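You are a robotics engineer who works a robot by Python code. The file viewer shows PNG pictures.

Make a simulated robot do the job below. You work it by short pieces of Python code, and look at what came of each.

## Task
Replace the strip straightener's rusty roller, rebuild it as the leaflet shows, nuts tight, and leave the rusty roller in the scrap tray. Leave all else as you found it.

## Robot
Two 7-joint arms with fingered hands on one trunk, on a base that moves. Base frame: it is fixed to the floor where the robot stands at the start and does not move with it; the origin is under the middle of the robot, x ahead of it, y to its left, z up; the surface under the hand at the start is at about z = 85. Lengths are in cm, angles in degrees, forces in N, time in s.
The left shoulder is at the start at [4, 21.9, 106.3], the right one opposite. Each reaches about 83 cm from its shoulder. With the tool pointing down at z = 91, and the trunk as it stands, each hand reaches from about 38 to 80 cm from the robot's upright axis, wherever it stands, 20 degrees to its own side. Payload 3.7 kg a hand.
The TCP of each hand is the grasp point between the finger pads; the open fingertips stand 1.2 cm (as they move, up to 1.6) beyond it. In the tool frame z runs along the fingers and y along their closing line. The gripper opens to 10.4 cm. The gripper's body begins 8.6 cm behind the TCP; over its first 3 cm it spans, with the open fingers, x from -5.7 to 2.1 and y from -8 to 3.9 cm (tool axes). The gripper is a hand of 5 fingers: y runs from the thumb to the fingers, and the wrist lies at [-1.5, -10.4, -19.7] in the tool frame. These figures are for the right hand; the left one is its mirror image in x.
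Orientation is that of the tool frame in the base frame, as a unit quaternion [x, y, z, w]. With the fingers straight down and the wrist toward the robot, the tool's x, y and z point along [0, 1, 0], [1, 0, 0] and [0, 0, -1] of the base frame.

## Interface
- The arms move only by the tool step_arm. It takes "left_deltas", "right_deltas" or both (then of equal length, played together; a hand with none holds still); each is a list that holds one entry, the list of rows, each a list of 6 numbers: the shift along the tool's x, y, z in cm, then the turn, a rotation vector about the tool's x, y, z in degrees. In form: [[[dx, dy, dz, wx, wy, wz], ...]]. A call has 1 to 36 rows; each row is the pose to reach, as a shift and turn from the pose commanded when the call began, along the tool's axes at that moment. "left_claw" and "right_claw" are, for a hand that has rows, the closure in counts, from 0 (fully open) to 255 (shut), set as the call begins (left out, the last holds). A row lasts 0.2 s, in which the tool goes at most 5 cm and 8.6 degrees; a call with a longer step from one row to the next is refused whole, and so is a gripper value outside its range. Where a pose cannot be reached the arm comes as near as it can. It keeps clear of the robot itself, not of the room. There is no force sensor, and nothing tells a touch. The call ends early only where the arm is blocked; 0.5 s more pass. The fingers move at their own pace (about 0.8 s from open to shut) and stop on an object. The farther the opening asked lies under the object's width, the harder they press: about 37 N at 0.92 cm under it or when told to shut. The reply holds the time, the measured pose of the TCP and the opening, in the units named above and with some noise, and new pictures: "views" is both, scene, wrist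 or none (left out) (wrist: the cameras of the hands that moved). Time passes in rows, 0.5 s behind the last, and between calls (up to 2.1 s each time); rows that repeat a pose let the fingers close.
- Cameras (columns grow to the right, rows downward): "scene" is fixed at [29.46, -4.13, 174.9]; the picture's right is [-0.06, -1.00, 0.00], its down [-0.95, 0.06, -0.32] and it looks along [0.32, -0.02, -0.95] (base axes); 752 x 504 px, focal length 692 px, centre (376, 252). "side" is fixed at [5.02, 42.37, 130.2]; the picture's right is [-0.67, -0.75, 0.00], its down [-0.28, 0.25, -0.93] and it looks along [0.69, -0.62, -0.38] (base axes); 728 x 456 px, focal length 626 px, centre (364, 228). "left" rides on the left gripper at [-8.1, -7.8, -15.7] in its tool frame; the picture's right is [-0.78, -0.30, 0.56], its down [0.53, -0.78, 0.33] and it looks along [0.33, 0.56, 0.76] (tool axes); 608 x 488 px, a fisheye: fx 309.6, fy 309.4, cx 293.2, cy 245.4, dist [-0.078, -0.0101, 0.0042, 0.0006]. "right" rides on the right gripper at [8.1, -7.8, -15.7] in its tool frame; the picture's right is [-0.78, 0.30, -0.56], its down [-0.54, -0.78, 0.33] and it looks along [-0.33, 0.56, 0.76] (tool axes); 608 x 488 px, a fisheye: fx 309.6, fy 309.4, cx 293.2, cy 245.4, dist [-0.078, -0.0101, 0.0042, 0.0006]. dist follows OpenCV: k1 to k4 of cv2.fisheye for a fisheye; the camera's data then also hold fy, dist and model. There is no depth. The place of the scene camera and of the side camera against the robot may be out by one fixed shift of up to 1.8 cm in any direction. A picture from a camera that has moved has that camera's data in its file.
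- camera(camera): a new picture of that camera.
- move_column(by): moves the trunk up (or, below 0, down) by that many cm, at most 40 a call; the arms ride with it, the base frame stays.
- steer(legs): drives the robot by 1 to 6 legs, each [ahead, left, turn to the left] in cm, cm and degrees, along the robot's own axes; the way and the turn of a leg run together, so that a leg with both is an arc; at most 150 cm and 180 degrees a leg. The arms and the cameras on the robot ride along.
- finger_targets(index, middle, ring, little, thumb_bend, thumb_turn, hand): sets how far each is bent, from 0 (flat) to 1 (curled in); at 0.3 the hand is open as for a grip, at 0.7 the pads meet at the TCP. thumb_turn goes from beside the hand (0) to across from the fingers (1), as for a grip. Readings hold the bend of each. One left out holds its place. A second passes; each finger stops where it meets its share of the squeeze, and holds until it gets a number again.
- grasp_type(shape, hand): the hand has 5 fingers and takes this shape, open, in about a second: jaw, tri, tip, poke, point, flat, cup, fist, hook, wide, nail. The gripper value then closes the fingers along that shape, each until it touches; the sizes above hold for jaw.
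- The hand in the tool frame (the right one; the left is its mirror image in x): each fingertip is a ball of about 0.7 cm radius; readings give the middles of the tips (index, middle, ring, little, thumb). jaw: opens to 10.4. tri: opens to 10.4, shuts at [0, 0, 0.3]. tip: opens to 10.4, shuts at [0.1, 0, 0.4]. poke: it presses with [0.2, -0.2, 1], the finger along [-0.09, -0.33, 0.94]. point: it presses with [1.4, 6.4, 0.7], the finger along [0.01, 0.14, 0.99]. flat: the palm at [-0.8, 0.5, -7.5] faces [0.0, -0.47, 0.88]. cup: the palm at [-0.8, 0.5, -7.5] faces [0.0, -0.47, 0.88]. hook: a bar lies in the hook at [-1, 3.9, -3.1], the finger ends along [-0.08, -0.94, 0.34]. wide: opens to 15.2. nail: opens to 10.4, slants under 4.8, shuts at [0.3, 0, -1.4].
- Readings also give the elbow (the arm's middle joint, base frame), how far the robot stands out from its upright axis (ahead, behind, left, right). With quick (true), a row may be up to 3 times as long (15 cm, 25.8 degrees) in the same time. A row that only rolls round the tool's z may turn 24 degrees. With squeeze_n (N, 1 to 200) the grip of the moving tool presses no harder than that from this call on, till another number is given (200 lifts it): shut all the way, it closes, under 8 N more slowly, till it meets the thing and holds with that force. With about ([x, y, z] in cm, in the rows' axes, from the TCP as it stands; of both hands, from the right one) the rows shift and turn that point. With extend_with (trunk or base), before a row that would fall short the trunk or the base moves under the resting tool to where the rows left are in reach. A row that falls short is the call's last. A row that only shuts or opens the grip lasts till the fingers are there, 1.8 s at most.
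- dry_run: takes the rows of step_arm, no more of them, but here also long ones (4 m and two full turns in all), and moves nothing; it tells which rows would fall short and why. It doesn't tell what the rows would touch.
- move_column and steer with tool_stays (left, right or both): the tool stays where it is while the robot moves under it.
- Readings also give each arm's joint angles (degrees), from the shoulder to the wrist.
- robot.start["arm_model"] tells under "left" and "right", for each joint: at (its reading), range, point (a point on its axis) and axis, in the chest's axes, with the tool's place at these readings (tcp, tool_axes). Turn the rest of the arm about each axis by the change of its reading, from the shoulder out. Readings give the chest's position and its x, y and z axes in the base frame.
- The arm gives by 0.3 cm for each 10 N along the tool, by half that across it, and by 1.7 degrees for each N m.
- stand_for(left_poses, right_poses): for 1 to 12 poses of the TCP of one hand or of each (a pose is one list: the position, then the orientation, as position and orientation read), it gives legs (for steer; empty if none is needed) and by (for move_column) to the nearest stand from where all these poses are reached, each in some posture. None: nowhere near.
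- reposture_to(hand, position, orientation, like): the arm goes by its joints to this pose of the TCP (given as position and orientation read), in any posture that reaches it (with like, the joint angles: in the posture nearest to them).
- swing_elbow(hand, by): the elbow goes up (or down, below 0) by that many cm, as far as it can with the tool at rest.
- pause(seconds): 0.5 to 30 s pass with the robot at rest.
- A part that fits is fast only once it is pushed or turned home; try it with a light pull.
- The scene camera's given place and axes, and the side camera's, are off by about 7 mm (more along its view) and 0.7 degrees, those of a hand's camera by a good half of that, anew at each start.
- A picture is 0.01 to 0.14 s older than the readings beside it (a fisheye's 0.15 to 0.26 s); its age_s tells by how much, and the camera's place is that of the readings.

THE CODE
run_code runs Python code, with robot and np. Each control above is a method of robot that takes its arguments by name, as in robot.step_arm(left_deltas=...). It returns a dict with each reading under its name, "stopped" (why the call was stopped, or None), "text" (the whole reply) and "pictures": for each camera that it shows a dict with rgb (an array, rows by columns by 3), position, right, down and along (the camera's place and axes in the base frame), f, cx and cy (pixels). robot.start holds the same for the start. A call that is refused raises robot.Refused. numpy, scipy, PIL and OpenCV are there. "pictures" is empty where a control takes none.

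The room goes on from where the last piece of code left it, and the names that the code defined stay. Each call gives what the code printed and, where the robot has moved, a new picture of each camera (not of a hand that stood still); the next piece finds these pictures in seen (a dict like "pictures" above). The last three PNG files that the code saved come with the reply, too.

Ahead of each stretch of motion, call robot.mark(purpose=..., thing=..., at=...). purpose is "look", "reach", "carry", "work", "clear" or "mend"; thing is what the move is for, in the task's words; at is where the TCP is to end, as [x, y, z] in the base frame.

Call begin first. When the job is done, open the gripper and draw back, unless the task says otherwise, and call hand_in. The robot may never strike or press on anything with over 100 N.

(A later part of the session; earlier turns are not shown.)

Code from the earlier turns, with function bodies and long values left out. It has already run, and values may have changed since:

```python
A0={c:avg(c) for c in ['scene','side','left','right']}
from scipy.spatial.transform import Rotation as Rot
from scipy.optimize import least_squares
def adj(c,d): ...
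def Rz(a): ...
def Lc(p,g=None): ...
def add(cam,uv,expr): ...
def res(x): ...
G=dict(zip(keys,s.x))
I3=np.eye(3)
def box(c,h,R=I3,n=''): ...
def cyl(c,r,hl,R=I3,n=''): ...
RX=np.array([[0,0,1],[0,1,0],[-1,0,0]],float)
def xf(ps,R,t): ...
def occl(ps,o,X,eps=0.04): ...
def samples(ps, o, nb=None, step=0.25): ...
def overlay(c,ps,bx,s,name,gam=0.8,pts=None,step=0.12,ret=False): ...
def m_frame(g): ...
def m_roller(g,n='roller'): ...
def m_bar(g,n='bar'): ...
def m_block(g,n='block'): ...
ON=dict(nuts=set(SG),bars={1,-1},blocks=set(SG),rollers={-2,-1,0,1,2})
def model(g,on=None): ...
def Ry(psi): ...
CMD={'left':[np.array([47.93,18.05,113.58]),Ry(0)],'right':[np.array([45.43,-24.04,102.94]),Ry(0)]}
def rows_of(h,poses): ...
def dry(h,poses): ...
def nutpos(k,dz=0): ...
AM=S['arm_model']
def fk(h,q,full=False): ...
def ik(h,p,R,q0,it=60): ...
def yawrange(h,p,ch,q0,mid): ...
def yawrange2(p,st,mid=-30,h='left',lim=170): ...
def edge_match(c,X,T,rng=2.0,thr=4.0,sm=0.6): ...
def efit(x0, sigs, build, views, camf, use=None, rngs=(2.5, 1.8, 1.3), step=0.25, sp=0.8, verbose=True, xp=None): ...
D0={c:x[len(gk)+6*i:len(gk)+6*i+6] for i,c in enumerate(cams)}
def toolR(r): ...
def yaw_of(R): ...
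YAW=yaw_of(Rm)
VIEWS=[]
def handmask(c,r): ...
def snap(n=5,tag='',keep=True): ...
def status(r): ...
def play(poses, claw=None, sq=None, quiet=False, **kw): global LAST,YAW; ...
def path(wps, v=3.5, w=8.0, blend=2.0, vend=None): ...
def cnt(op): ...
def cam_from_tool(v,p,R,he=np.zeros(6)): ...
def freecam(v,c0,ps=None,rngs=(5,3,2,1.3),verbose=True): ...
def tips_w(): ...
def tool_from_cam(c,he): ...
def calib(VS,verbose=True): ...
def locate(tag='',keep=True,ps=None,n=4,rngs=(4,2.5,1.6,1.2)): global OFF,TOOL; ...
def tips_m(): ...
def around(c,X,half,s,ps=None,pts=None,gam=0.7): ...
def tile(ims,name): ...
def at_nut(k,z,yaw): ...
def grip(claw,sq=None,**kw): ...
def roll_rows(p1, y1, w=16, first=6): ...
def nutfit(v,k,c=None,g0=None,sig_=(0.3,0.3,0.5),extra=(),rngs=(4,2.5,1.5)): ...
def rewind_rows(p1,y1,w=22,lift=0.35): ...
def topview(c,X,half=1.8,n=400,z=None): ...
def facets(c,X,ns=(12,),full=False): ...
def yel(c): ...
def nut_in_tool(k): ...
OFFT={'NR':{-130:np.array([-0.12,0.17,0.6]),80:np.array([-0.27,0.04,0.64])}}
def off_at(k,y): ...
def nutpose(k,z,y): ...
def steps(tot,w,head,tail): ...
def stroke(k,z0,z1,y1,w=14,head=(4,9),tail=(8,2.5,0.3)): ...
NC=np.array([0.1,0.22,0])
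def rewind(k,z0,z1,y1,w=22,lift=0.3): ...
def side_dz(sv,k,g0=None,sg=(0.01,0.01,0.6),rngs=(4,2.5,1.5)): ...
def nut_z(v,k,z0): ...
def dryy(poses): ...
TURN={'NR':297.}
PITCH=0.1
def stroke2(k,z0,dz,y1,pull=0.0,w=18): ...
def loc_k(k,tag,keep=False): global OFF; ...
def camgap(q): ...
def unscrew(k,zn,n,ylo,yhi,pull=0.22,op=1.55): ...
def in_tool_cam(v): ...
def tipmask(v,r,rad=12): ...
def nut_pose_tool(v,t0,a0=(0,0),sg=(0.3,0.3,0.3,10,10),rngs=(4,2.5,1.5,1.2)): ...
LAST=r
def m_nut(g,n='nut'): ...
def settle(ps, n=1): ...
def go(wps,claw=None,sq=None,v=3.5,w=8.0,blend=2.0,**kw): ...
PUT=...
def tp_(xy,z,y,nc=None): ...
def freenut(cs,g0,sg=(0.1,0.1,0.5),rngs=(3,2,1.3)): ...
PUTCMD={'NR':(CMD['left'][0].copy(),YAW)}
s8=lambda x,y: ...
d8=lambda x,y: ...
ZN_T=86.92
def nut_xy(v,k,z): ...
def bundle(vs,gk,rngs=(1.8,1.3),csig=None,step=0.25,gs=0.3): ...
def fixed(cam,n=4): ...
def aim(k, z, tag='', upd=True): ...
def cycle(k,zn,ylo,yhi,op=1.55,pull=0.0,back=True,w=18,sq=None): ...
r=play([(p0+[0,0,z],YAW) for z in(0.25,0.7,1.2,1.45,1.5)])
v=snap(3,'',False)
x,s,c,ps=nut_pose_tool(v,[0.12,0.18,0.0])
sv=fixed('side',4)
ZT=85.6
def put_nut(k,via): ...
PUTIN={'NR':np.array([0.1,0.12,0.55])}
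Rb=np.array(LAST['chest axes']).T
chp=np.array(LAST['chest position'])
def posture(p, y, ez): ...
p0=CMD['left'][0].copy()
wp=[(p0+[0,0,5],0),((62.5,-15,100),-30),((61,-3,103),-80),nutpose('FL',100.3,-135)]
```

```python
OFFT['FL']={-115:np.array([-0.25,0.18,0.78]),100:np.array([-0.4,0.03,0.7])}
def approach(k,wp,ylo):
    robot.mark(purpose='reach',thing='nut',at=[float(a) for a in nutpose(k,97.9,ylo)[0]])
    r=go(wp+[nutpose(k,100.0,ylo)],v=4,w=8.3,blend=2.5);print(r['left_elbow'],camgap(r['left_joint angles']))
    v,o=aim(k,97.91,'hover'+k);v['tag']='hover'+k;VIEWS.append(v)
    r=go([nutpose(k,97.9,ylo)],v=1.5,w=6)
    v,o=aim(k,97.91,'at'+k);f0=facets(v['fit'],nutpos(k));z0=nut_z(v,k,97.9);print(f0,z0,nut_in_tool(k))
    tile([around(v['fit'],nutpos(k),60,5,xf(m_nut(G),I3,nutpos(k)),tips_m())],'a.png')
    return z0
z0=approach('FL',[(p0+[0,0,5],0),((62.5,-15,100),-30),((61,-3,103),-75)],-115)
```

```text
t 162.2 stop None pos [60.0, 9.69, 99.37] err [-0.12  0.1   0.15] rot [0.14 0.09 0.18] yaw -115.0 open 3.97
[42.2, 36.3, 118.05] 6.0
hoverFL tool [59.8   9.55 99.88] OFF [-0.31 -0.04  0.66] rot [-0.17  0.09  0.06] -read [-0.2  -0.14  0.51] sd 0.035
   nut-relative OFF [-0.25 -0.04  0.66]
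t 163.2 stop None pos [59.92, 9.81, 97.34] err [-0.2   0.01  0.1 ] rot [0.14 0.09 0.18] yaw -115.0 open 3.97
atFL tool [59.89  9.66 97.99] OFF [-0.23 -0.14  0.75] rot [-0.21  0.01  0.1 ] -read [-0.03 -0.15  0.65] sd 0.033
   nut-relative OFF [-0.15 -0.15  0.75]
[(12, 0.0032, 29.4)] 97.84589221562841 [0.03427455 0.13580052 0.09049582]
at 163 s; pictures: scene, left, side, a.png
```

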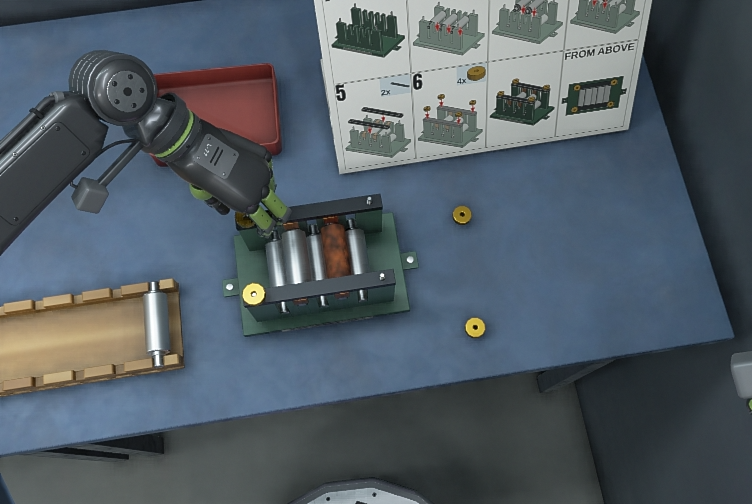

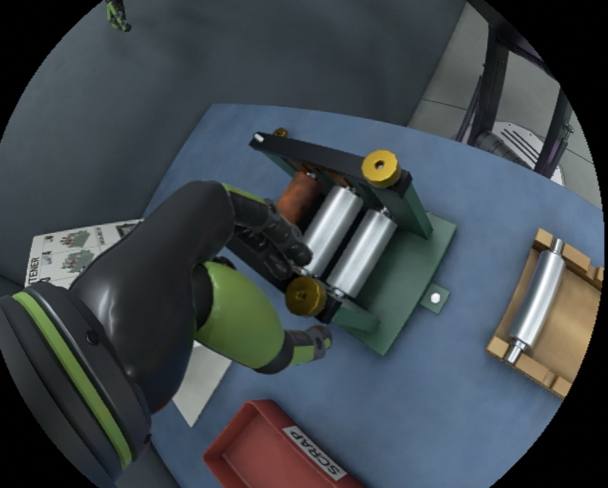

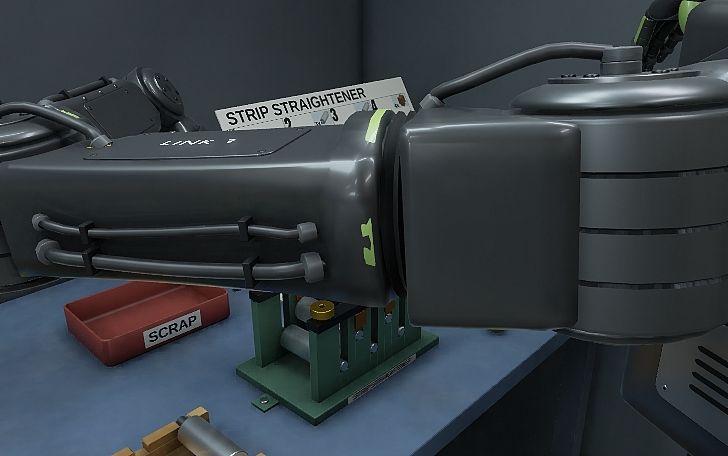

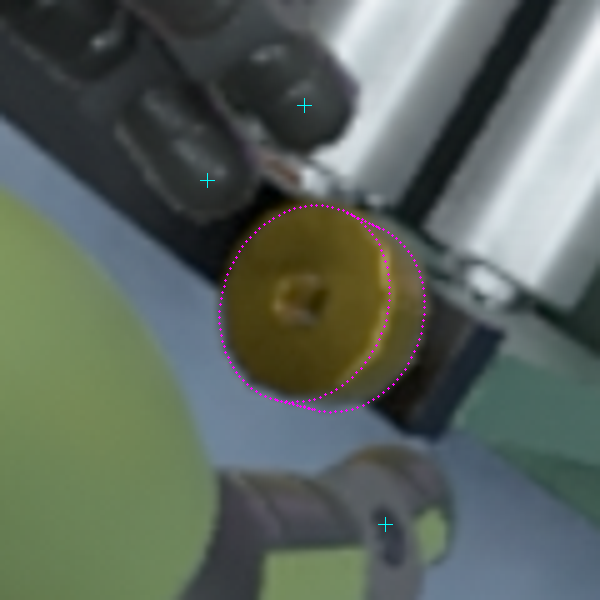

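```python
def run_off(k,z0,ylo,yhi,n=7):
    robot.mark(purpose='work',thing='nut',at=[float(a) for a in CMD['left'][0]])
    TURN[k]=0;zn=97.91;last=z0;d=PITCH*(yhi-ylo)/360
    for i in range(n-1):
        z2=cycle(k,zn,ylo,yhi,op=1.45 if i==0 else 1.65)
        zn+=d
        if i>=1 and z2-z0<0.55*d*(i+1): print('too little rise');return None
    return cycle(k,zn,ylo,yhi,op=1.7,pull=0.22,back=False)
ze=run_off('FL',z0,-115,100)
sv=fixed('side',4);print(side_dz(sv,'FL',nutpos('FL',0.5)))
tile([around(sv,nutpos('FL',0.3),25,12,xf(m_nut(G),I3,nutpos('FL',0.42)))],'b.png')
```

```text
end tool [60.16  9.27 98.02] OFF [-0.24 -0.03  0.78] rot [0.64 0.21 0.09] -read [-0.12 -0.27  0.51] sd 0.035
  turned 215 nut z held 97.918 expected 97.97 open 1.83 nut in tool [0.24 0.3 ] [[-0.97, 1.5, 0.32], [0.95, 1.77, 0.41], [0.03, -1.48, 0.28]]
open tool [59.66  9.79 97.9 ] OFF [-0.37 -0.13  0.71] rot [-0.43  0.15  0.21] -read [-0.18 -0.3   0.43] sd 0.034
  nut z open 97.917 rise 0.007 camgap 6.8 elbow [41.92, 36.57, 120.54] [(12, 0.0091, 10.4)]
end tool [60.18  9.2  98.05] OFF [-0.14 -0.12  0.79] rot [0.56 0.3  0.11] -read [-0.18 -0.22  0.55] sd 0.035
  turned 430 nut z held 97.979 expected 98.029 open 2.1 nut in tool [0.25 0.37] [[-0.9, 1.44, 0.37], [0.82, 1.87, 0.42], [-0.1, -1.42, 0.2]]
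open tool [59.86  9.78 97.97] OFF [-0.27 -0.13  0.7 ] rot [-0.34 -0.14  0.08] -read [-0.13 -0.16  0.43] sd 0.033
  nut z open 97.964 rise -0.006 camgap 6.7 elbow [42.08, 36.55, 120.3] [(12, 0.0136, 14.3)]
end tool [59.96  9.29 98.09] OFF [-0.27 -0.1   0.8 ] rot [ 0.61  0.34 -0.25] -read [-0.15 -0.3   0.53] sd 0.034
  turned 645 nut z held 98.037 expected 98.089 open 1.96 nut in tool [0.06 0.25] [[-0.85, 1.58, 0.39], [0.87, 1.67, 0.42], [0.0, -1.61, 0.17]]
open tool [59.88  9.7  98.09] OFF [-0.25 -0.2   0.74] rot [-0.16 -0.04  0.12] -read [-0.22 -0.22  0.39] sd 0.033
  nut z open 97.996 rise -0.034 camgap 6.6 elbow [42.11, 36.22, 120.03] [(12, 0.0216, 17.4)]
end tool [60.01  9.3  98.18] OFF [-0.25 -0.1   0.85] rot [ 0.63  0.24 -0.52] -read [-0.08 -0.33  0.6 ] sd 0.035
  turned 860 nut z held 98.112 expected 98.149 open 1.97 nut in tool [0.1  0.24] [[-0.87, 1.51, 0.3], [0.91, 1.71, 0.27], [-0.07, -1.67, 0.19]]
open tool [59.77  9.73 98.06] OFF [-0.36 -0.2   0.67] rot [-0.58  0.27  0.33] -read [-0.27 -0.28  0.45] sd 0.033
  nut z open 98.085 rise -0.004 camgap 6.6 elbow [41.9, 36.2, 120.14] [(12, 0.0126, 19.5)]
end tool [59.97  9.18 98.14] OFF [-0.29 -0.24  0.77] rot [ 0.32  0.06 -0.96] -read [-0.18 -0.39  0.58] sd 0.035
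  turned 1075 nut z held 98.168 expected 98.209 open 2.05 nut in tool [0.04 0.36] [[-0.94, 1.66, 0.38], [0.86, 1.76, 0.36], [-0.03, -1.52, 0.17]]
open tool [59.9   9.86 98.21] OFF [-0.28 -0.09  0.73] rot [-0.54  0.08  0.56] -read [-0.16 -0.12  0.55] sd 0.033
  nut z open 98.121 rise -0.028 camgap 6.7 elbow [42.3, 36.28, 120.34] [(12, 0.0145, 21.2)]
end tool [59.95  9.2  98.23] OFF [-0.32 -0.29  0.79] rot [ 0.5  -0.03 -0.68] -read [-0.14 -0.34  0.53] sd 0.034
  turned 1290 nut z held 98.216 expected 98.268 open 2.03 nut in tool [0.04 0.33] [[-0.86, 1.72, 0.3], [1.04, 1.69, 0.36], [0.02, -1.48, 0.22]]
open tool [59.88  9.75 98.14] OFF [-0.29 -0.16  0.62] rot [-0.55  0.19  0.26] -read [-0.11 -0.22  0.51] sd 0.033
  nut z open 98.196 rise -0.013 camgap 6.6 elbow [42.56, 36.3, 120.22] [(12, 0.0119, 21.7)]
end tool [59.96  9.31 98.54] OFF [-0.34 -0.24  0.81] rot [ 0.45  0.38 -0.  ] -read [-0.09 -0.33  0.45] sd 0.036
  turned 1505 nut z held 98.491 expected 98.328 open 2.12 nut in tool [0.05 0.22] [[-0.87, 1.65, 0.27], [0.87, 1.72, 0.33], [-0.05, -1.5, 0.2]]
[59.86952628  9.52882378 98.59904436]
at 221 s; pictures: scene, left, side, a.png, b.png
```

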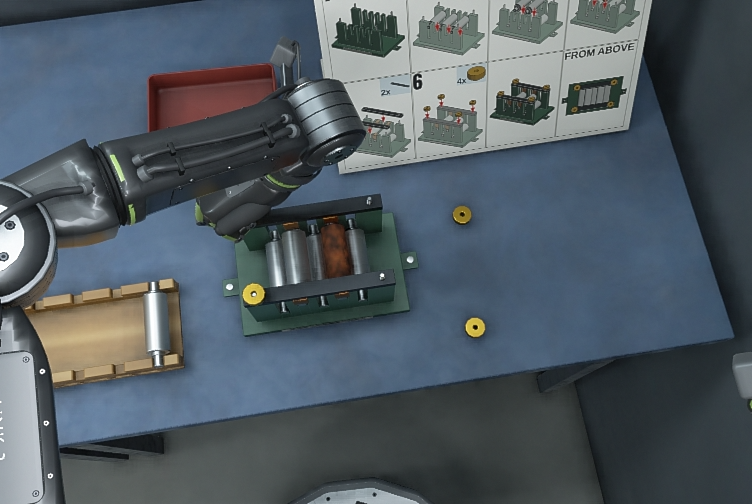

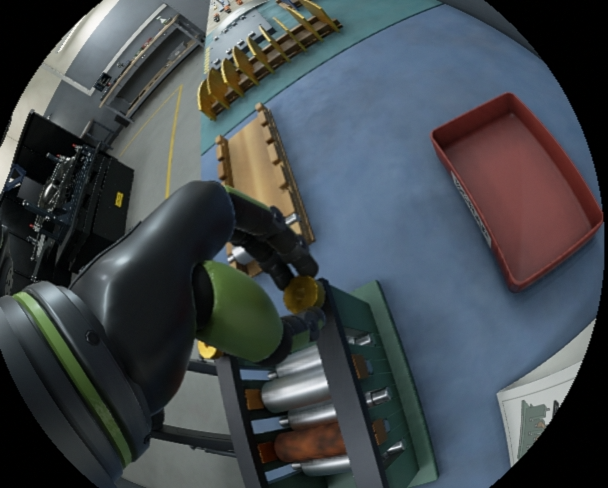

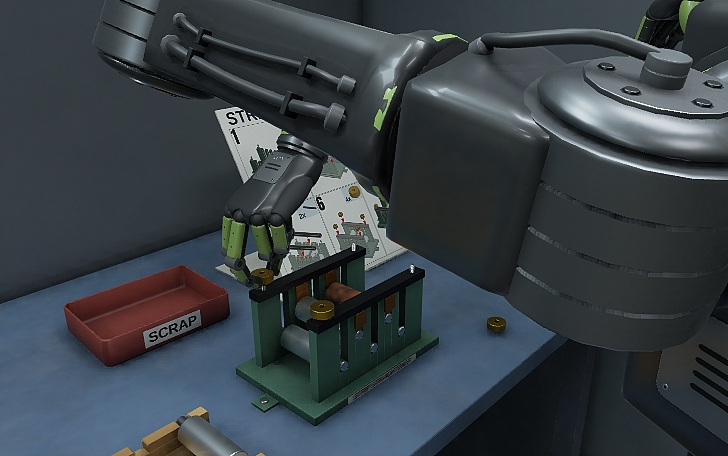

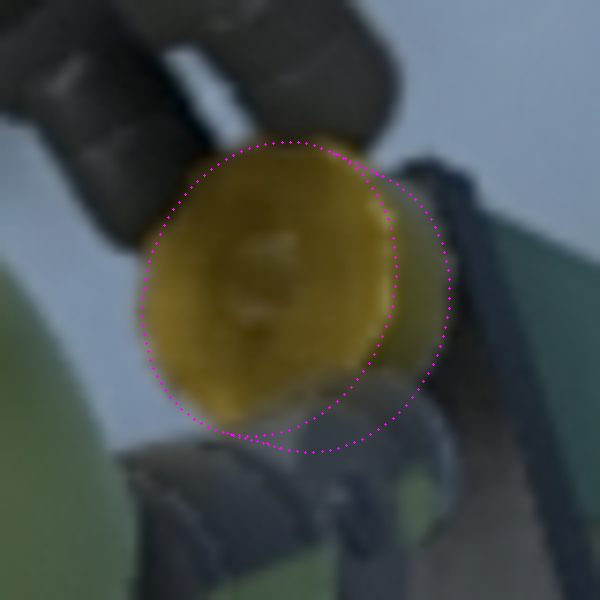

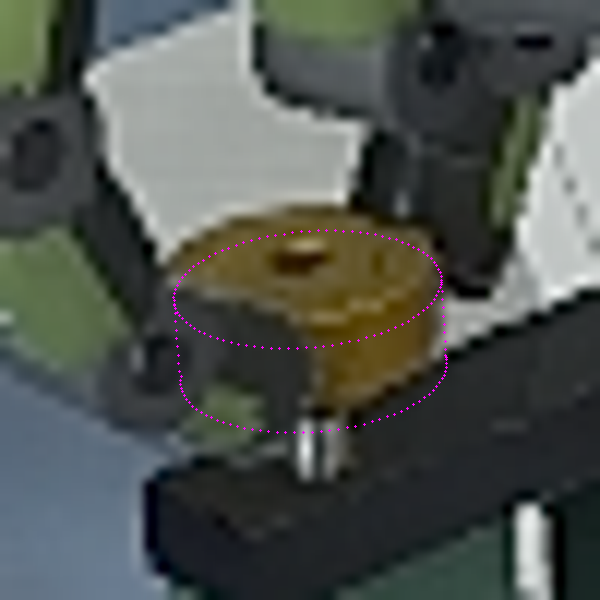

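```python
PUT['FL']=(np.array([65,19.5]),-20.);PUT['NL']=(np.array([62,26.]),-20.)
def lift_put(k,via):
    xy,y=PUT[k];robot.mark(purpose='carry',thing='nut',at=[float(xy[0]),float(xy[1]),86.1])
    o=np.array([-0.28,-0.12,0.75]);pe=np.r_[xy,ZN_T]-o-Ry(y)@NC;p0=CMD['left'][0].copy();y0=YAW
    wp=via+[(pe+[0,0,5],y),(pe+[0,0,0.9],y)];t=dryy(wp);assert 'every row' in t,t
    CMD['left'][0]=p0+[0,0,1.3];ps=path(wp,v=4,w=8.3,blend=2.0);CMD['left'][0]=p0
    ps=[(p0+[0,0,z],y0) for z in(0.25,0.7,1.3)]+ps+[(pe+[0,0,z],y) for z in(0.4,0.1,0.0)]
    r=play(ps);print(r['left_elbow']);ON['nuts']-={k}
    v=snap(3,'',False);x1,s,c,ps=nut_pose_tool(v,[0.12,0.18,0.0],sg=(0.3,0.3,0.05,10,10));print('in hand',x1.round(2))
    PUTCMD[k]=(CMD['left'][0].copy(),YAW)
    robot.mark(purpose='clear',thing='nut',at=[float(a) for a in pe+[0,0,5]])
    r=play([(CMD['left'][0],YAW)],cnt(4.0))
    v=snap(3,'',False);x,s,c,ps=nut_pose_tool(v,x1[:3],sg=(0.3,0.3,0.05,0.5,0.5));print('standing',x.round(2));PUTIN[k]=x
    tile([around(c,x[:3],40,7.5,ps)],'a.png')
lift_put('FL',[((61,11,101),85),((64.5,19,99),25)])
```

```text
t 225.9 stop None pos [64.92, 19.67, 86.41] err [-0.12  0.07  0.24] rot [0.   0.   0.21] yaw -20.0 open 2.11
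[37.08, 42.8, 120.46]
in hand [ 0.04  0.29  0.02 -3.85  1.81]
t 227.8 stop None pos [64.93, 19.63, 86.41] err [-0.11  0.03  0.24] rot [0.03 0.16 0.21] yaw -20.0 open 3.96
standing [ 0.04  0.32  0.03 -0.02  0.68]
at 228 s; pictures: scene, left, side, a.png
```

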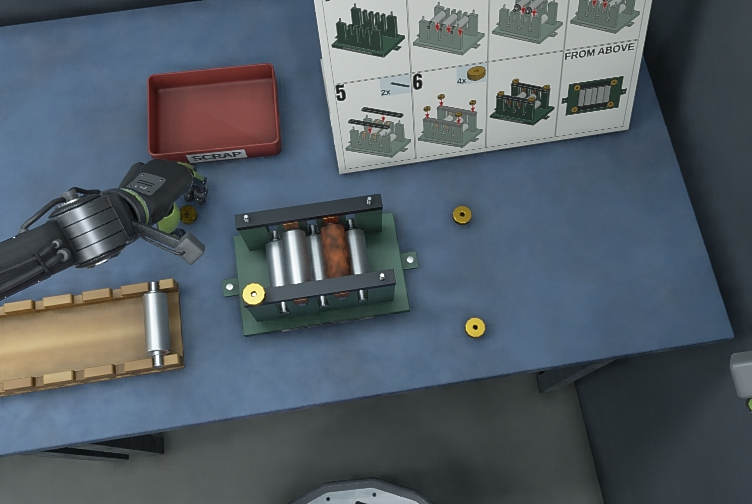

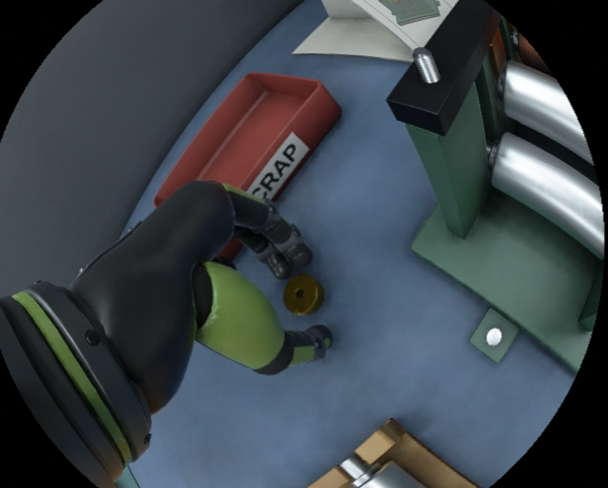

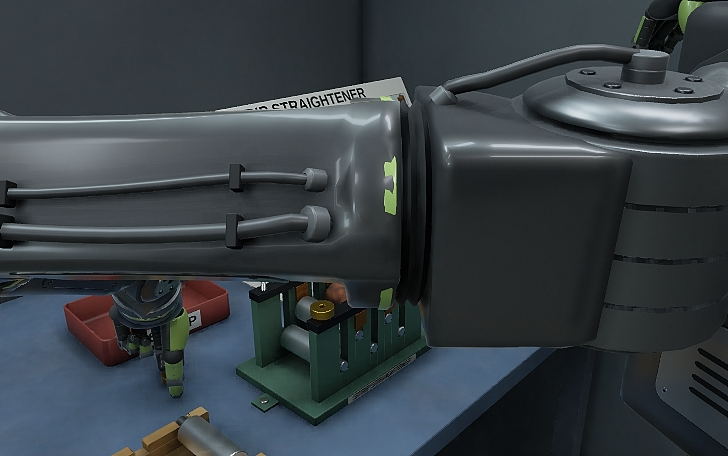

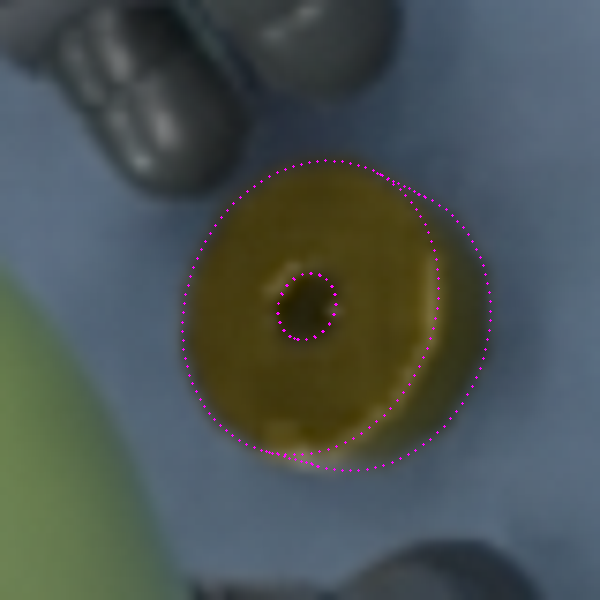

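```python
OFF=np.array([-0.28,-0.12,0.75]);v=locate('closeFL',True,n=8,rngs=(8,5,3,1.8,1.2))
b0=nutpos('FL',-G['nh']);stud=[cyl(b0+[0,0,0.4],0.3,0.4),cyl(b0+[0,0,0.9],0.2,0.1),cyl(b0,0.36,0.001)]
tile([around(v['fit'],b0+[0,0,.4],40,8,gam=0.6),around(v['fit'],b0+[0,0,.4],40,8,stud+model(G),gam=0.6)],'b.png')
OFFT['NL']={-130:np.array([-0.2,-0.05,0.7]),85:np.array([-0.25,-0.12,0.72])}
p0=CMD['left'][0].copy();wp=[(p0+[0,0,5],-22),((61,19,100),-55),((54,13,102.5),-100)]
t=dryy(wp+[nutpose('NL',97.9,a) for a in range(-130,96,15)]);print(t);assert 'every' in t
z0=approach('NL',wp,-130)
```

```text
closeFL tool [64.71 19.37 87.01] OFF [-0.32 -0.23  0.84] rot [-0.06  0.03  0.14] -read [-0.22 -0.26  0.6 ] sd 0.019
every row is in reach
t 231.5 stop None pos [50.49, 8.92, 99.6] err [-0.06  0.07  0.3 ] rot [0.23 0.28 0.27] yaw -130.0 open 3.96
[40.31, 38.8, 123.84] 7.0
hoverNL tool [ 50.53   8.76 100.06] OFF [-0.02 -0.09  0.76] rot [-0.16  0.15  0.47] -read [ 0.04 -0.16  0.46] sd 0.06
   nut-relative OFF [-0.03 -0.1   0.76]
t 233.0 stop None pos [50.27, 8.91, 97.4] err [-0.11  0.01  0.26] rot [ 0.23  0.28 -0.13] yaw -130.0 open 3.96
atNL tool [50.3   8.77 97.92] OFF [-0.08 -0.12  0.78] rot [-0.19  0.33  0.  ] -read [ 0.03 -0.14  0.52] sd 0.053
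   nut-relative OFF [-0.07 -0.11  0.78]
[(12, 0.0137, 9.6)] 97.9419049593246 [0.12458527 0.1720241  0.01702914]
at 233 s; pictures: scene, left, side, b.png, a.png
```

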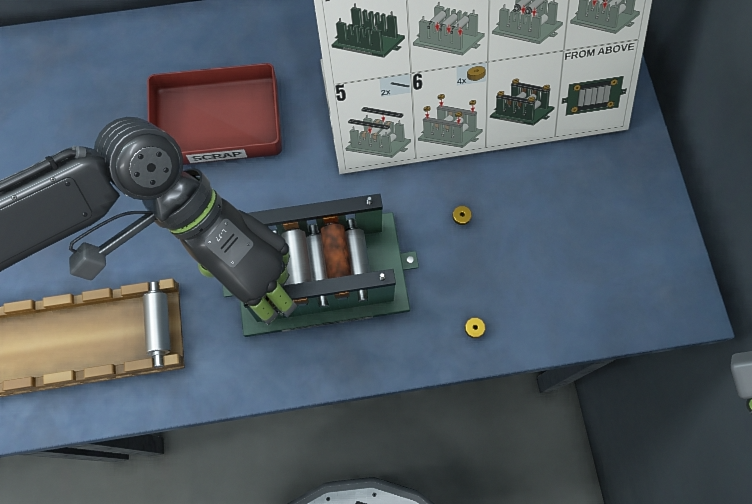

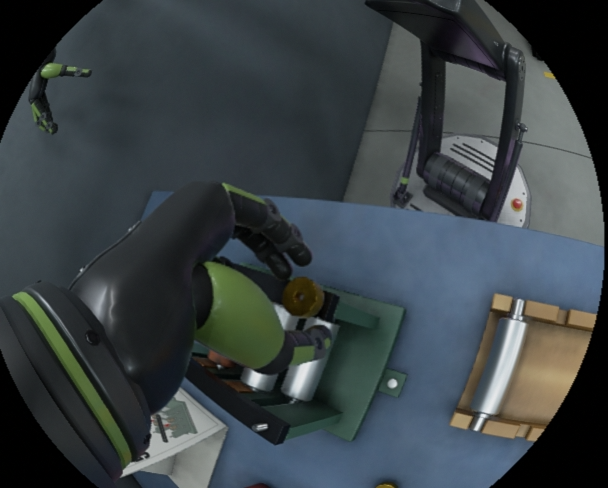

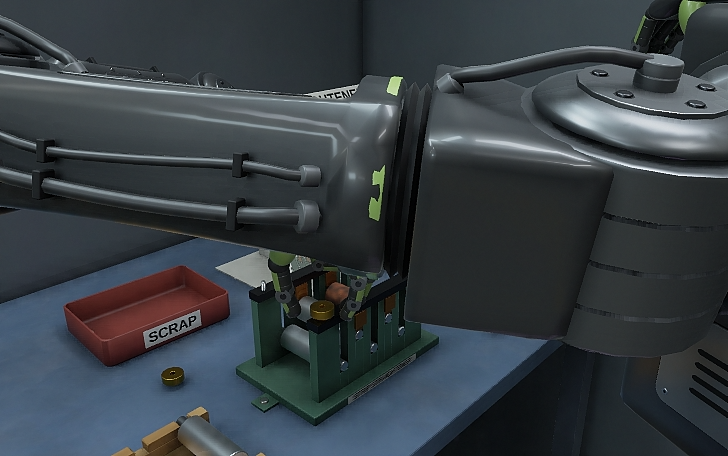

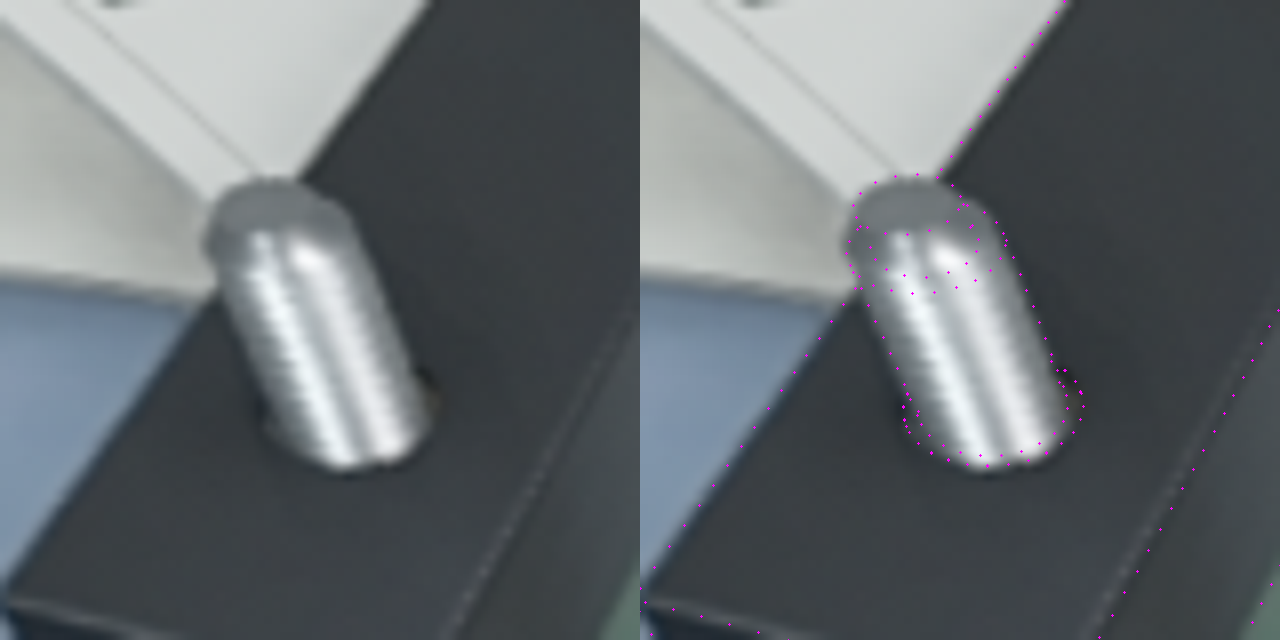

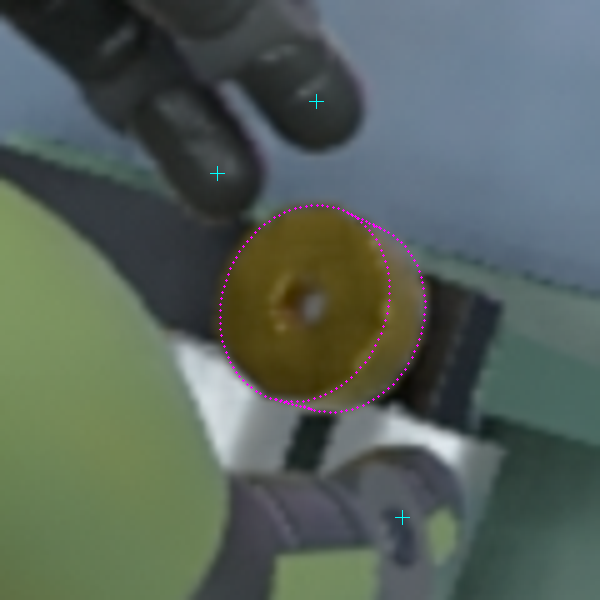

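```python
ze=run_off('NL',z0,-130,85)
sv=fixed('side',4);print(side_dz(sv,'NL',nutpos('NL',0.6)))
tile([around(sv,nutpos('NL',0.3),25,12,xf(m_nut(G),I3,nutpos('NL',0.42)))],'b.png')
```

```text
end tool [50.35  8.26 97.98] OFF [-0.27 -0.2   0.76] rot [ 0.62 -0.05 -0.1 ] -read [ 0.01 -0.23  0.56] sd 0.026
  turned 215 nut z held 97.939 expected 97.97 open 1.83 nut in tool [0.09 0.3 ] [[-0.81, 1.59, 0.34], [0.87, 1.77, 0.37], [0.03, -1.46, 0.19]]
open tool [50.48  8.78 97.98] OFF [ 0.05 -0.13  0.82] rot [-0.74  0.22  0.55] -read [ 0.22 -0.09  0.48] sd 0.052
  nut z open 97.996 rise 0.086 camgap 7.1 elbow [40.33, 38.91, 121.7] [(12, 0.017, 12.5)]
end tool [50.26  8.33 98.04] OFF [-0.37 -0.16  0.78] rot [ 0.49  0.18 -0.1 ] -read [ 0.01 -0.3   0.49] sd 0.026
  turned 430 nut z held 97.978 expected 98.029 open 1.93 nut in tool [-0.01  0.23] [[-0.8, 1.64, 0.42], [0.86, 1.71, 0.44], [-0.03, -1.56, 0.37]]
open tool [50.25  8.77 97.92] OFF [-0.11 -0.14  0.72] rot [-0.65  0.14  0.87] -read [ 0.1  -0.3   0.47] sd 0.048
  nut z open 98.052 rise 0.083 camgap 7.0 elbow [40.19, 39.26, 121.45] [(12, 0.0252, 9.2)]
end tool [50.42  8.29 98.09] OFF [-0.26 -0.2   0.79] rot [0.37 0.06 0.09] -read [-0.06 -0.32  0.47] sd 0.027
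  turned 645 nut z held 98.051 expected 98.089 open 2.01 nut in tool [0.16 0.26] [[-0.75, 1.58, 0.29], [0.79, 1.82, 0.43], [-0.02, -1.63, 0.22]]
open tool [50.39  8.83 98.  ] OFF [-0.02 -0.1   0.7 ] rot [-0.23  0.16  0.23] -read [ 0.16 -0.15  0.43] sd 0.053
  nut z open 98.095 rise 0.065 camgap 7.0 elbow [40.49, 39.07, 122.04] [(12, 0.0188, 10.3)]
end tool [50.4   8.33 98.09] OFF [-0.25 -0.19  0.74] rot [ 0.48 -0.21  0.37] -read [-0.02 -0.17  0.51] sd 0.026
  turned 860 nut z held 98.115 expected 98.149 open 1.89 nut in tool [0.13 0.22] [[-0.76, 1.45, 0.33], [0.87, 1.79, 0.41], [0.14, -1.62, 0.19]]
open tool [50.38  8.74 98.18] OFF [-0.01 -0.17  0.79] rot [-0.27 -0.06  0.06] -read [ 0.15 -0.18  0.47] sd 0.053
  nut z open 98.162 rise 0.073 camgap 7.0 elbow [40.16, 39.03, 121.77] [(12, 0.0204, 9.9)]
end tool [50.36  8.33 98.18] OFF [-0.27 -0.19  0.76] rot [ 0.29 -0.11 -0.06] -read [-0.03 -0.21  0.34] sd 0.027
  turned 1075 nut z held 98.161 expected 98.209 open 2.1 nut in tool [0.1  0.23] [[-0.77, 1.6, 0.29], [0.89, 1.7, 0.3], [0.05, -1.49, 0.19]]
open tool [50.28  8.81 98.21] OFF [-0.1  -0.13  0.79] rot [-0.75  0.02  0.08] -read [-0.05 -0.14  0.66] sd 0.054
  nut z open 98.192 rise 0.043 camgap 7.1 elbow [40.28, 39.08, 122.26] [(12, 0.0241, 10.3)]
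end tool [50.39  8.3  98.19] OFF [-0.25 -0.23  0.7 ] rot [ 0.42  0.07 -0.05] -read [ 0.06 -0.22  0.53] sd 0.028
  turned 1290 nut z held 98.232 expected 98.268 open 2.0 nut in tool [0.13 0.26] [[-0.89, 1.58, 0.28], [0.93, 1.82, 0.27], [-0.06, -1.51, 0.22]]
open tool [50.36  8.84 98.25] OFF [-0.05 -0.09  0.79] rot [-0.2   0.25  0.29] -read [ 0.06 -0.17  0.58] sd 0.057
  nut z open 98.274 rise 0.065 camgap 7.1 elbow [40.27, 38.82, 122.32] [(12, 0.0111, 10.5)]
end tool [50.36  8.33 98.41] OFF [-0.27 -0.22  0.62] rot [ 0.29 -0.24 -0.12] -read [-0.05 -0.35  0.43] sd 0.028
  turned 1505 nut z held 98.25 expected 98.328 open 1.92 nut in tool [0.09 0.23] [[-0.92, 1.67, 0.39], [0.87, 1.73, 0.46], [-0.09, -1.63, 0.31]]
[50.29065499  8.5691217  98.38559008]
at 292 s; pictures: scene, left, side, a.png, b.png
```

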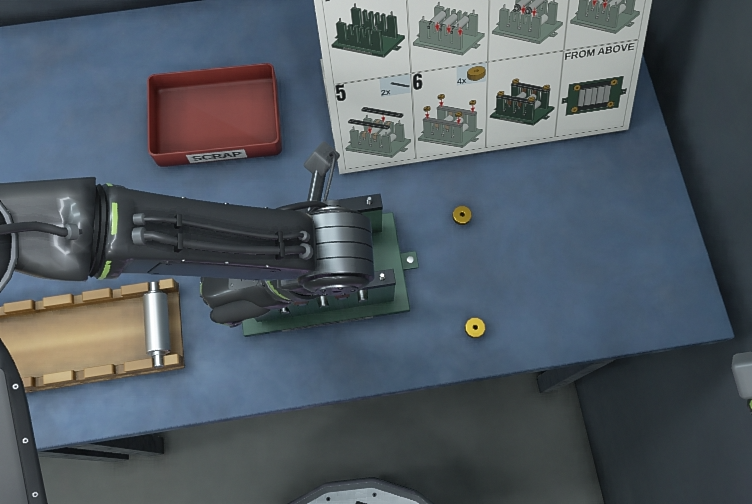

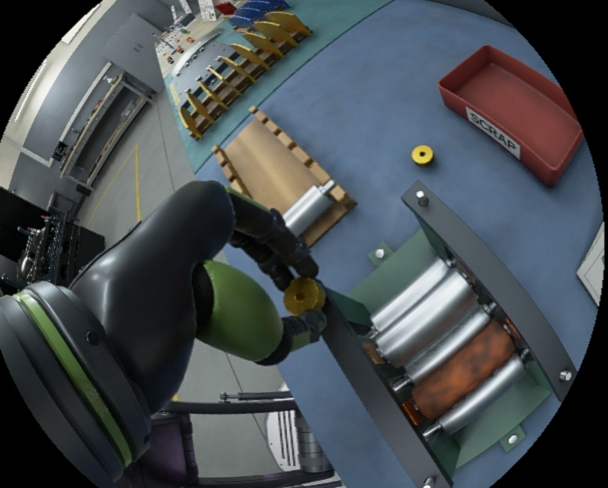

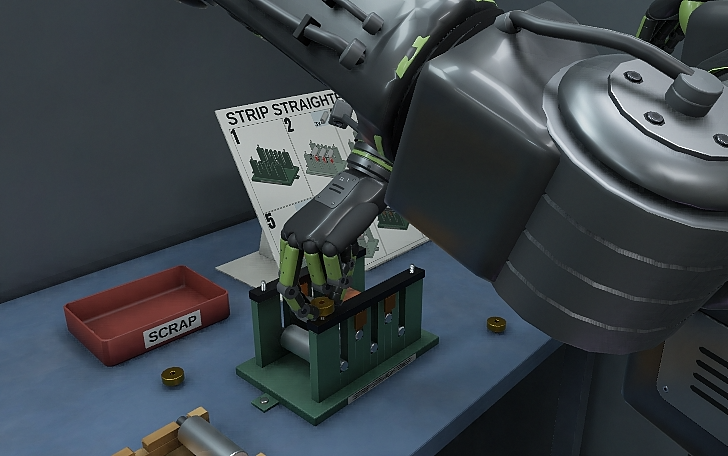

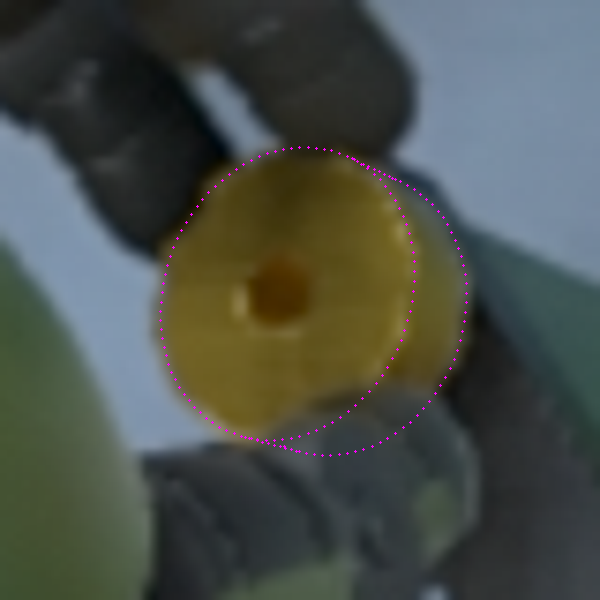

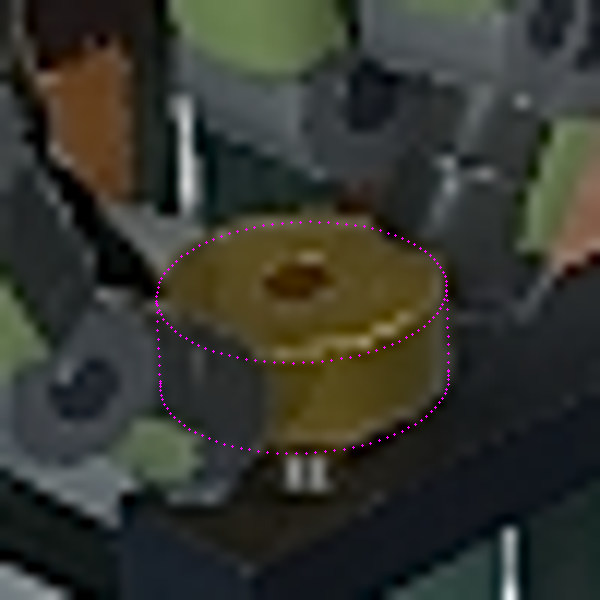

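```python
print([l for l in LAST['text'].split('\n') if 'allow' in l],LAST['left_joint angles'])
for ye in(125,120,115,110,105):
    t=dryy([nutpose('NL',98.55,a) for a in np.linspace(90,ye,5)])
    if 'every' in t: break
print(ye,t);ye-=3
r=play(stroke('NL',98.52,98.56,ye,w=8,head=(3,),tail=(2.5,0.3)));TURN['NL']+=ye-85
v=loc_k('NL','end');sv=fixed('side',4);print(nut_z(v,'NL',98.5),side_dz(sv,'NL',nutpos('NL',0.6)))
tile([around(sv,nutpos('NL',0.3),25,12,xf(m_nut(G),I3,nutpos('NL',0.42)))],'b.png')
```

```text
["left joints allow a turn about the tool's z of: [140.0, -10.0]"] [117.9, 27.2, -131.9, 108.4, 102.5, -93.9, 172.6]
105 left hand would fall short: row 4, 5 (row 4: joint 3, 7 at its end (1 is at the shoulder); short by 0.1 cm and 3.0 degrees; another posture of the arm reaches the last pose; with extend_with the robot looks for a place from which the rows are in reach)
t 293.6 stop None pos [50.66, 8.56, 98.26] err [-0.03 -0.02  0.38] rot [-0.08  0.8  -2.36] yaw 102.0 open 2.09
end tool [50.63  8.38 98.76] OFF [-0.06 -0.2   0.88] rot [-0.03  0.62 -2.92] -read [-0.03 -0.18  0.5 ] sd 0.033
98.38283806148947 [50.29208684  8.5703337  98.87642316]
at 294 s; pictures: scene, left, side, b.png
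```

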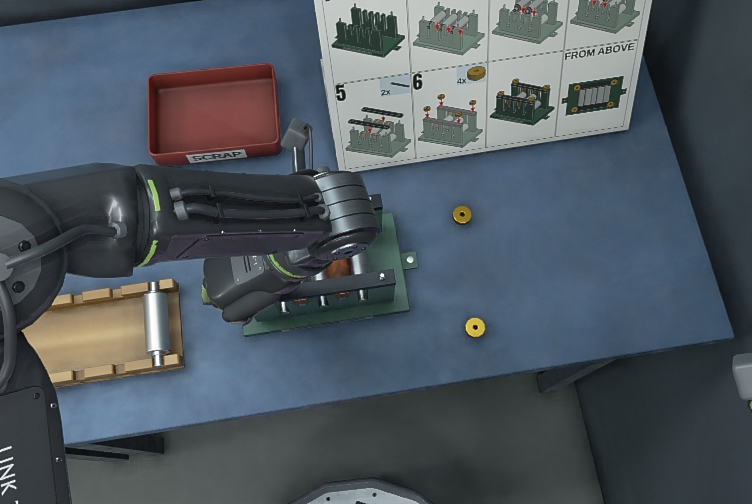

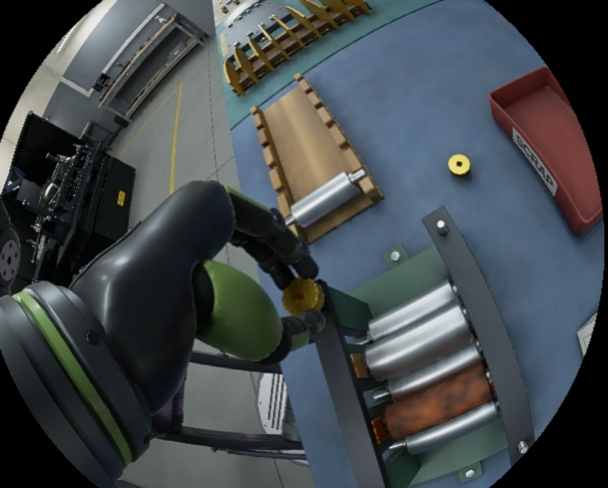

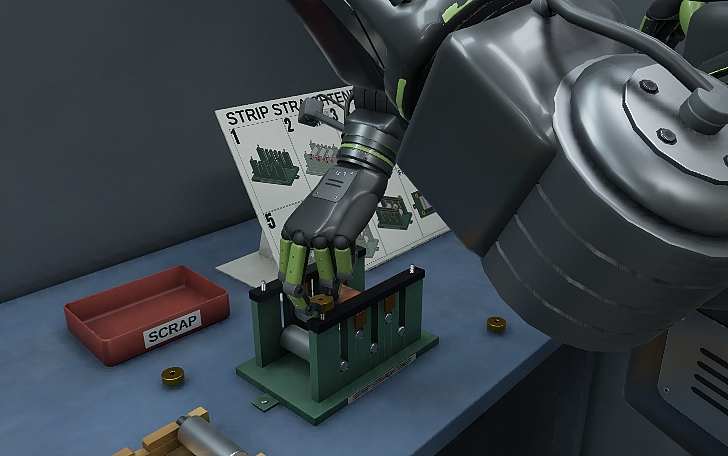

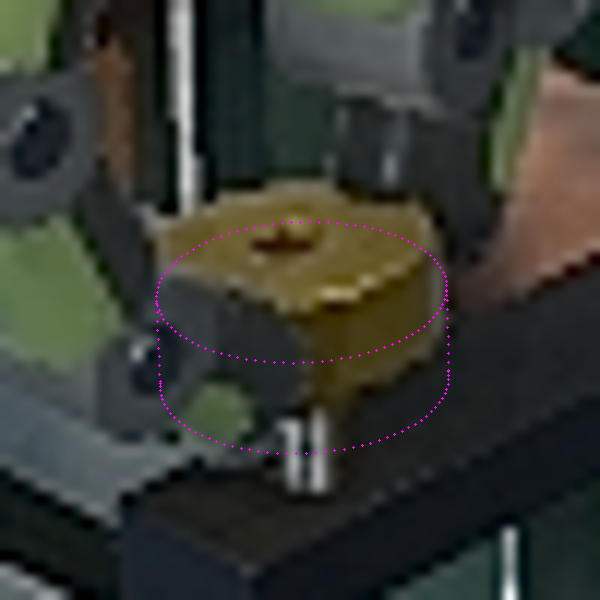

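```python
t=dryy([(CMD['left'][0]+[0,0,1.3],YAW-4),((52,10.5,101.2),85),((60,24,99),25)]);print(t)
def lift_put(k,via,dy=0):
    xy,y=PUT[k];robot.mark(purpose='carry',thing='nut',at=[float(xy[0]),float(xy[1]),86.1])
    global YAW
    o=np.array([-0.28,-0.22,0.78]);pe=np.r_[xy,ZN_T]-o-Ry(y)@NC;p0=CMD['left'][0].copy();y0=YAW
    wp=via+[(pe+[0,0,5],y),(pe+[0,0,0.9],y)];t=dryy([(p0+[0,0,1.3],y0+dy)]+wp);assert 'every row' in t,t
    CMD['left'][0]=p0+[0,0,1.3];YAW=y0+dy;ps=path(wp,v=4,w=8.3,blend=2.0);CMD['left'][0]=p0;YAW=y0
    ps=[(p0+[0,0,z],y0+dy*f) for z,f in((0.25,.6),(0.7,.8),(1.3,1))]+ps+[(pe+[0,0,z],y) for z in(0.4,0.1,0.0)]
    r=play(ps);print(r['left_elbow']);ON['nuts']-={k}
    v=snap(3,'',False);x1,s,c,ps=nut_pose_tool(v,[0.12,0.18,0.0],sg=(0.3,0.3,0.05,10,10));print('in hand',x1.round(2))
    PUTCMD[k]=(CMD['left'][0].copy(),YAW)
    robot.mark(purpose='clear',thing='nut',at=[float(a) for a in pe+[0,0,5]])
    r=play([(CMD['left'][0],YAW)],cnt(4.0))
    v=snap(3,'',False);x,s,c,ps=nut_pose_tool(v,x1[:3],sg=(0.3,0.3,0.05,0.5,0.5));print('standing',x.round(2));PUTIN[k]=x
    tile([around(c,x[:3],40,7.5,ps)],'a.png')
lift_put('NL',[((52,10.5,101.2),80),((60,24,99),20)],dy=-7)
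```

```text
every row is in reach
t 298.3 stop None pos [62.69, 25.56, 86.49] err [ 0.65 -0.64  0.35] rot [-0.18  0.85 -2.27] yaw -20.0 open 2.02
[32.84, 46.1, 120.33]
in hand [ 0.08  0.13  0.04 -2.05  4.56]
t 299.6 stop None pos [62.77, 25.7, 86.35] err [ 0.73 -0.5   0.21] rot [-0.18  0.85 -2.33] yaw -20.0 open 4.05
standing [ 0.18  0.23  0.03 -0.55  0.49]
at 300 s; pictures: scene, left, side, a.png
```

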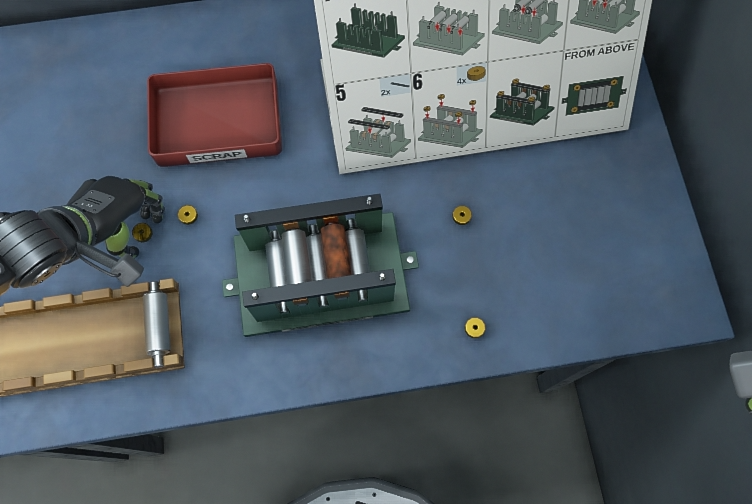

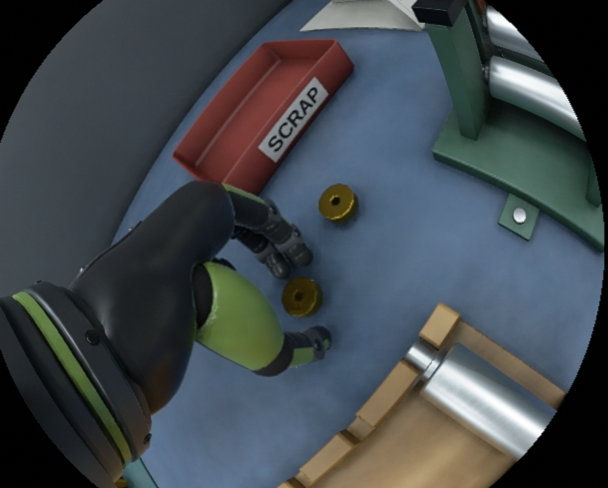

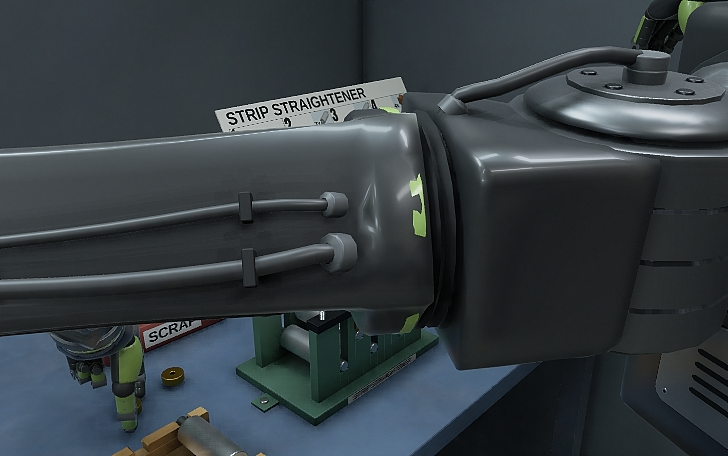

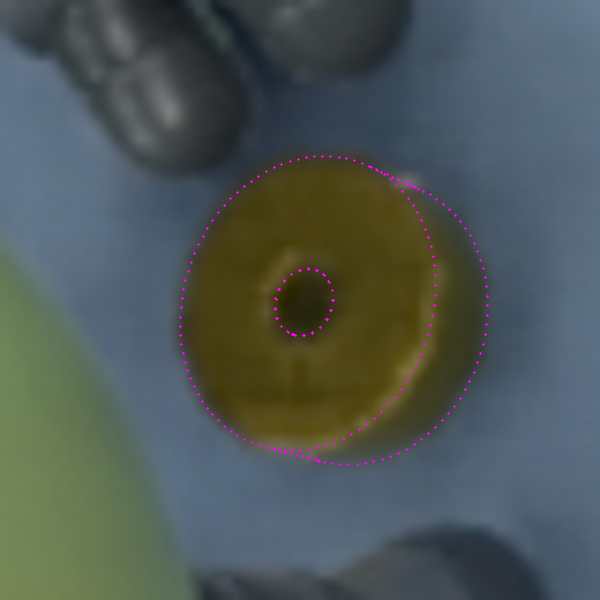

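```python
CMD['left'][0]=CMD['left'][0]+np.array([0.81,-0.62,0.06]);CMD['left'][1]=Rot.from_rotvec([-0.21,0.72,-2.45],degrees=True).as_matrix()@CMD['left'][1];YAW=-22.45
PUTCMD['NL']=(CMD['left'][0].copy(),YAW)
OFF=np.array([-0.3,-0.22,0.8]);v=locate('nearRack',True,n=6,rngs=(8,5,3,1.8,1.2))
K=dict(x=-3.8,y=21.16,yaw=0.,dx=4.8,ww=0.58,zt=88.62,zn=87.5,zb=86.1,pit=4.95,nw=0.73,e=2.41,rx=0.,ry=0.,rz=88.05,ryaw=0.)
def m_roller(g,n='roller'): return [cyl((0,0,0),g['rr'],g['rl'],RX,n),cyl((0,0,0),g['ar'],g['ax'],RX,n+'ax')]
def m_rack(k,roller=True,N=6):
    L=(N-1)*k['pit'];ps=[box((0,L/2,(k['zb']+ZT)/2),(k['dx']+k['ww'],L/2+k['e'],(k['zb']-ZT)/2),n='rack')]
    for s in(-1,1):
        ps.append(box((s*k['dx'],L/2,(k['zb']+k['zn'])/2),(k['ww'],L/2+k['e'],(k['zn']-k['zb'])/2),n='rack'))
        ed=[-k['e']]+[i*k['pit']+e*k['nw'] for i in range(N) for e in(-1,1)]+[L+k['e']]
        for j in range(N+1): a,b=ed[2*j],ed[2*j+1];ps.append(box((s*k['dx'],(a+b)/2,(k['zt']+k['zn'])/2),(k['ww'],(b-a)/2,(k['zt']-k['zn'])/2),n='rack'))
    if roller: ps+=xf(m_roller(G,'new'),Rz(k['ryaw']),np.array([k['rx'],k['ry'],k['rz']]))
    return xf(xf(ps,Rz(k['yaw']),np.array([k['x'],k['y'],0])),Rz(G['yaw']),np.array([G['x0'],G['y0'],0]))
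scv=fixed('scene',6);sdv=fixed('side',6);hv=dict(v['fit']);hv['mask']=v['mask']
hv2=dict(VIEWS[-3]['fit']);hv2['mask']=VIEWS[-3]['mask'];print(VIEWS[-3]['tag'],VIEWS[-2]['tag'])
hv3=dict(VIEWS[-2]['fit']);hv3['mask']=VIEWS[-2]['mask']
cs=[scv,sdv,hv,hv3];kk=list(K)
x,s=efit([K[a] for a in kk],[0.4]*len(kk),lambda x,i:m_rack(dict(zip(kk,x))),cs,lambda x,i:cs[i],rngs=(3,2,1.5,1.2))
K=dict(zip(kk,map(float,x)));print({a:round(b,2) for a,b in K.items()})
overlay(hv,m_rack(K),(270,290,570,488),4,'a.png')
overlay(scv,m_rack(K),(0,265,200,405),6,'b.png')
overlay(adj(A0['left'],D0['left']),m_rack(K),(100,280,430,488),4,'c.png')
```

```text
nearRack tool [62.54 25.23 87.09] OFF [-0.31 -0.36  0.89] rot [0.26 0.43 0.08] -read [-0.23 -0.47  0.74] sd 0.039
closeFL hoverNL
n [1300, 200, 376, 563] med [0.44, 0.26, 0.27, 0.36]
{'x': -3.81, 'y': 21.17, 'yaw': 0.06, 'dx': 4.89, 'ww': 0.55, 'zt': 88.47, 'zn': 87.61, 'zb': 85.96, 'pit': 4.9, 'nw': 0.74, 'e': 2.48, 'rx': -0.12, 'ry': -0.01, 'rz': 88.22, 'ryaw': -0.04}
at 300 s; pictures: a.png, b.png, c.png
```

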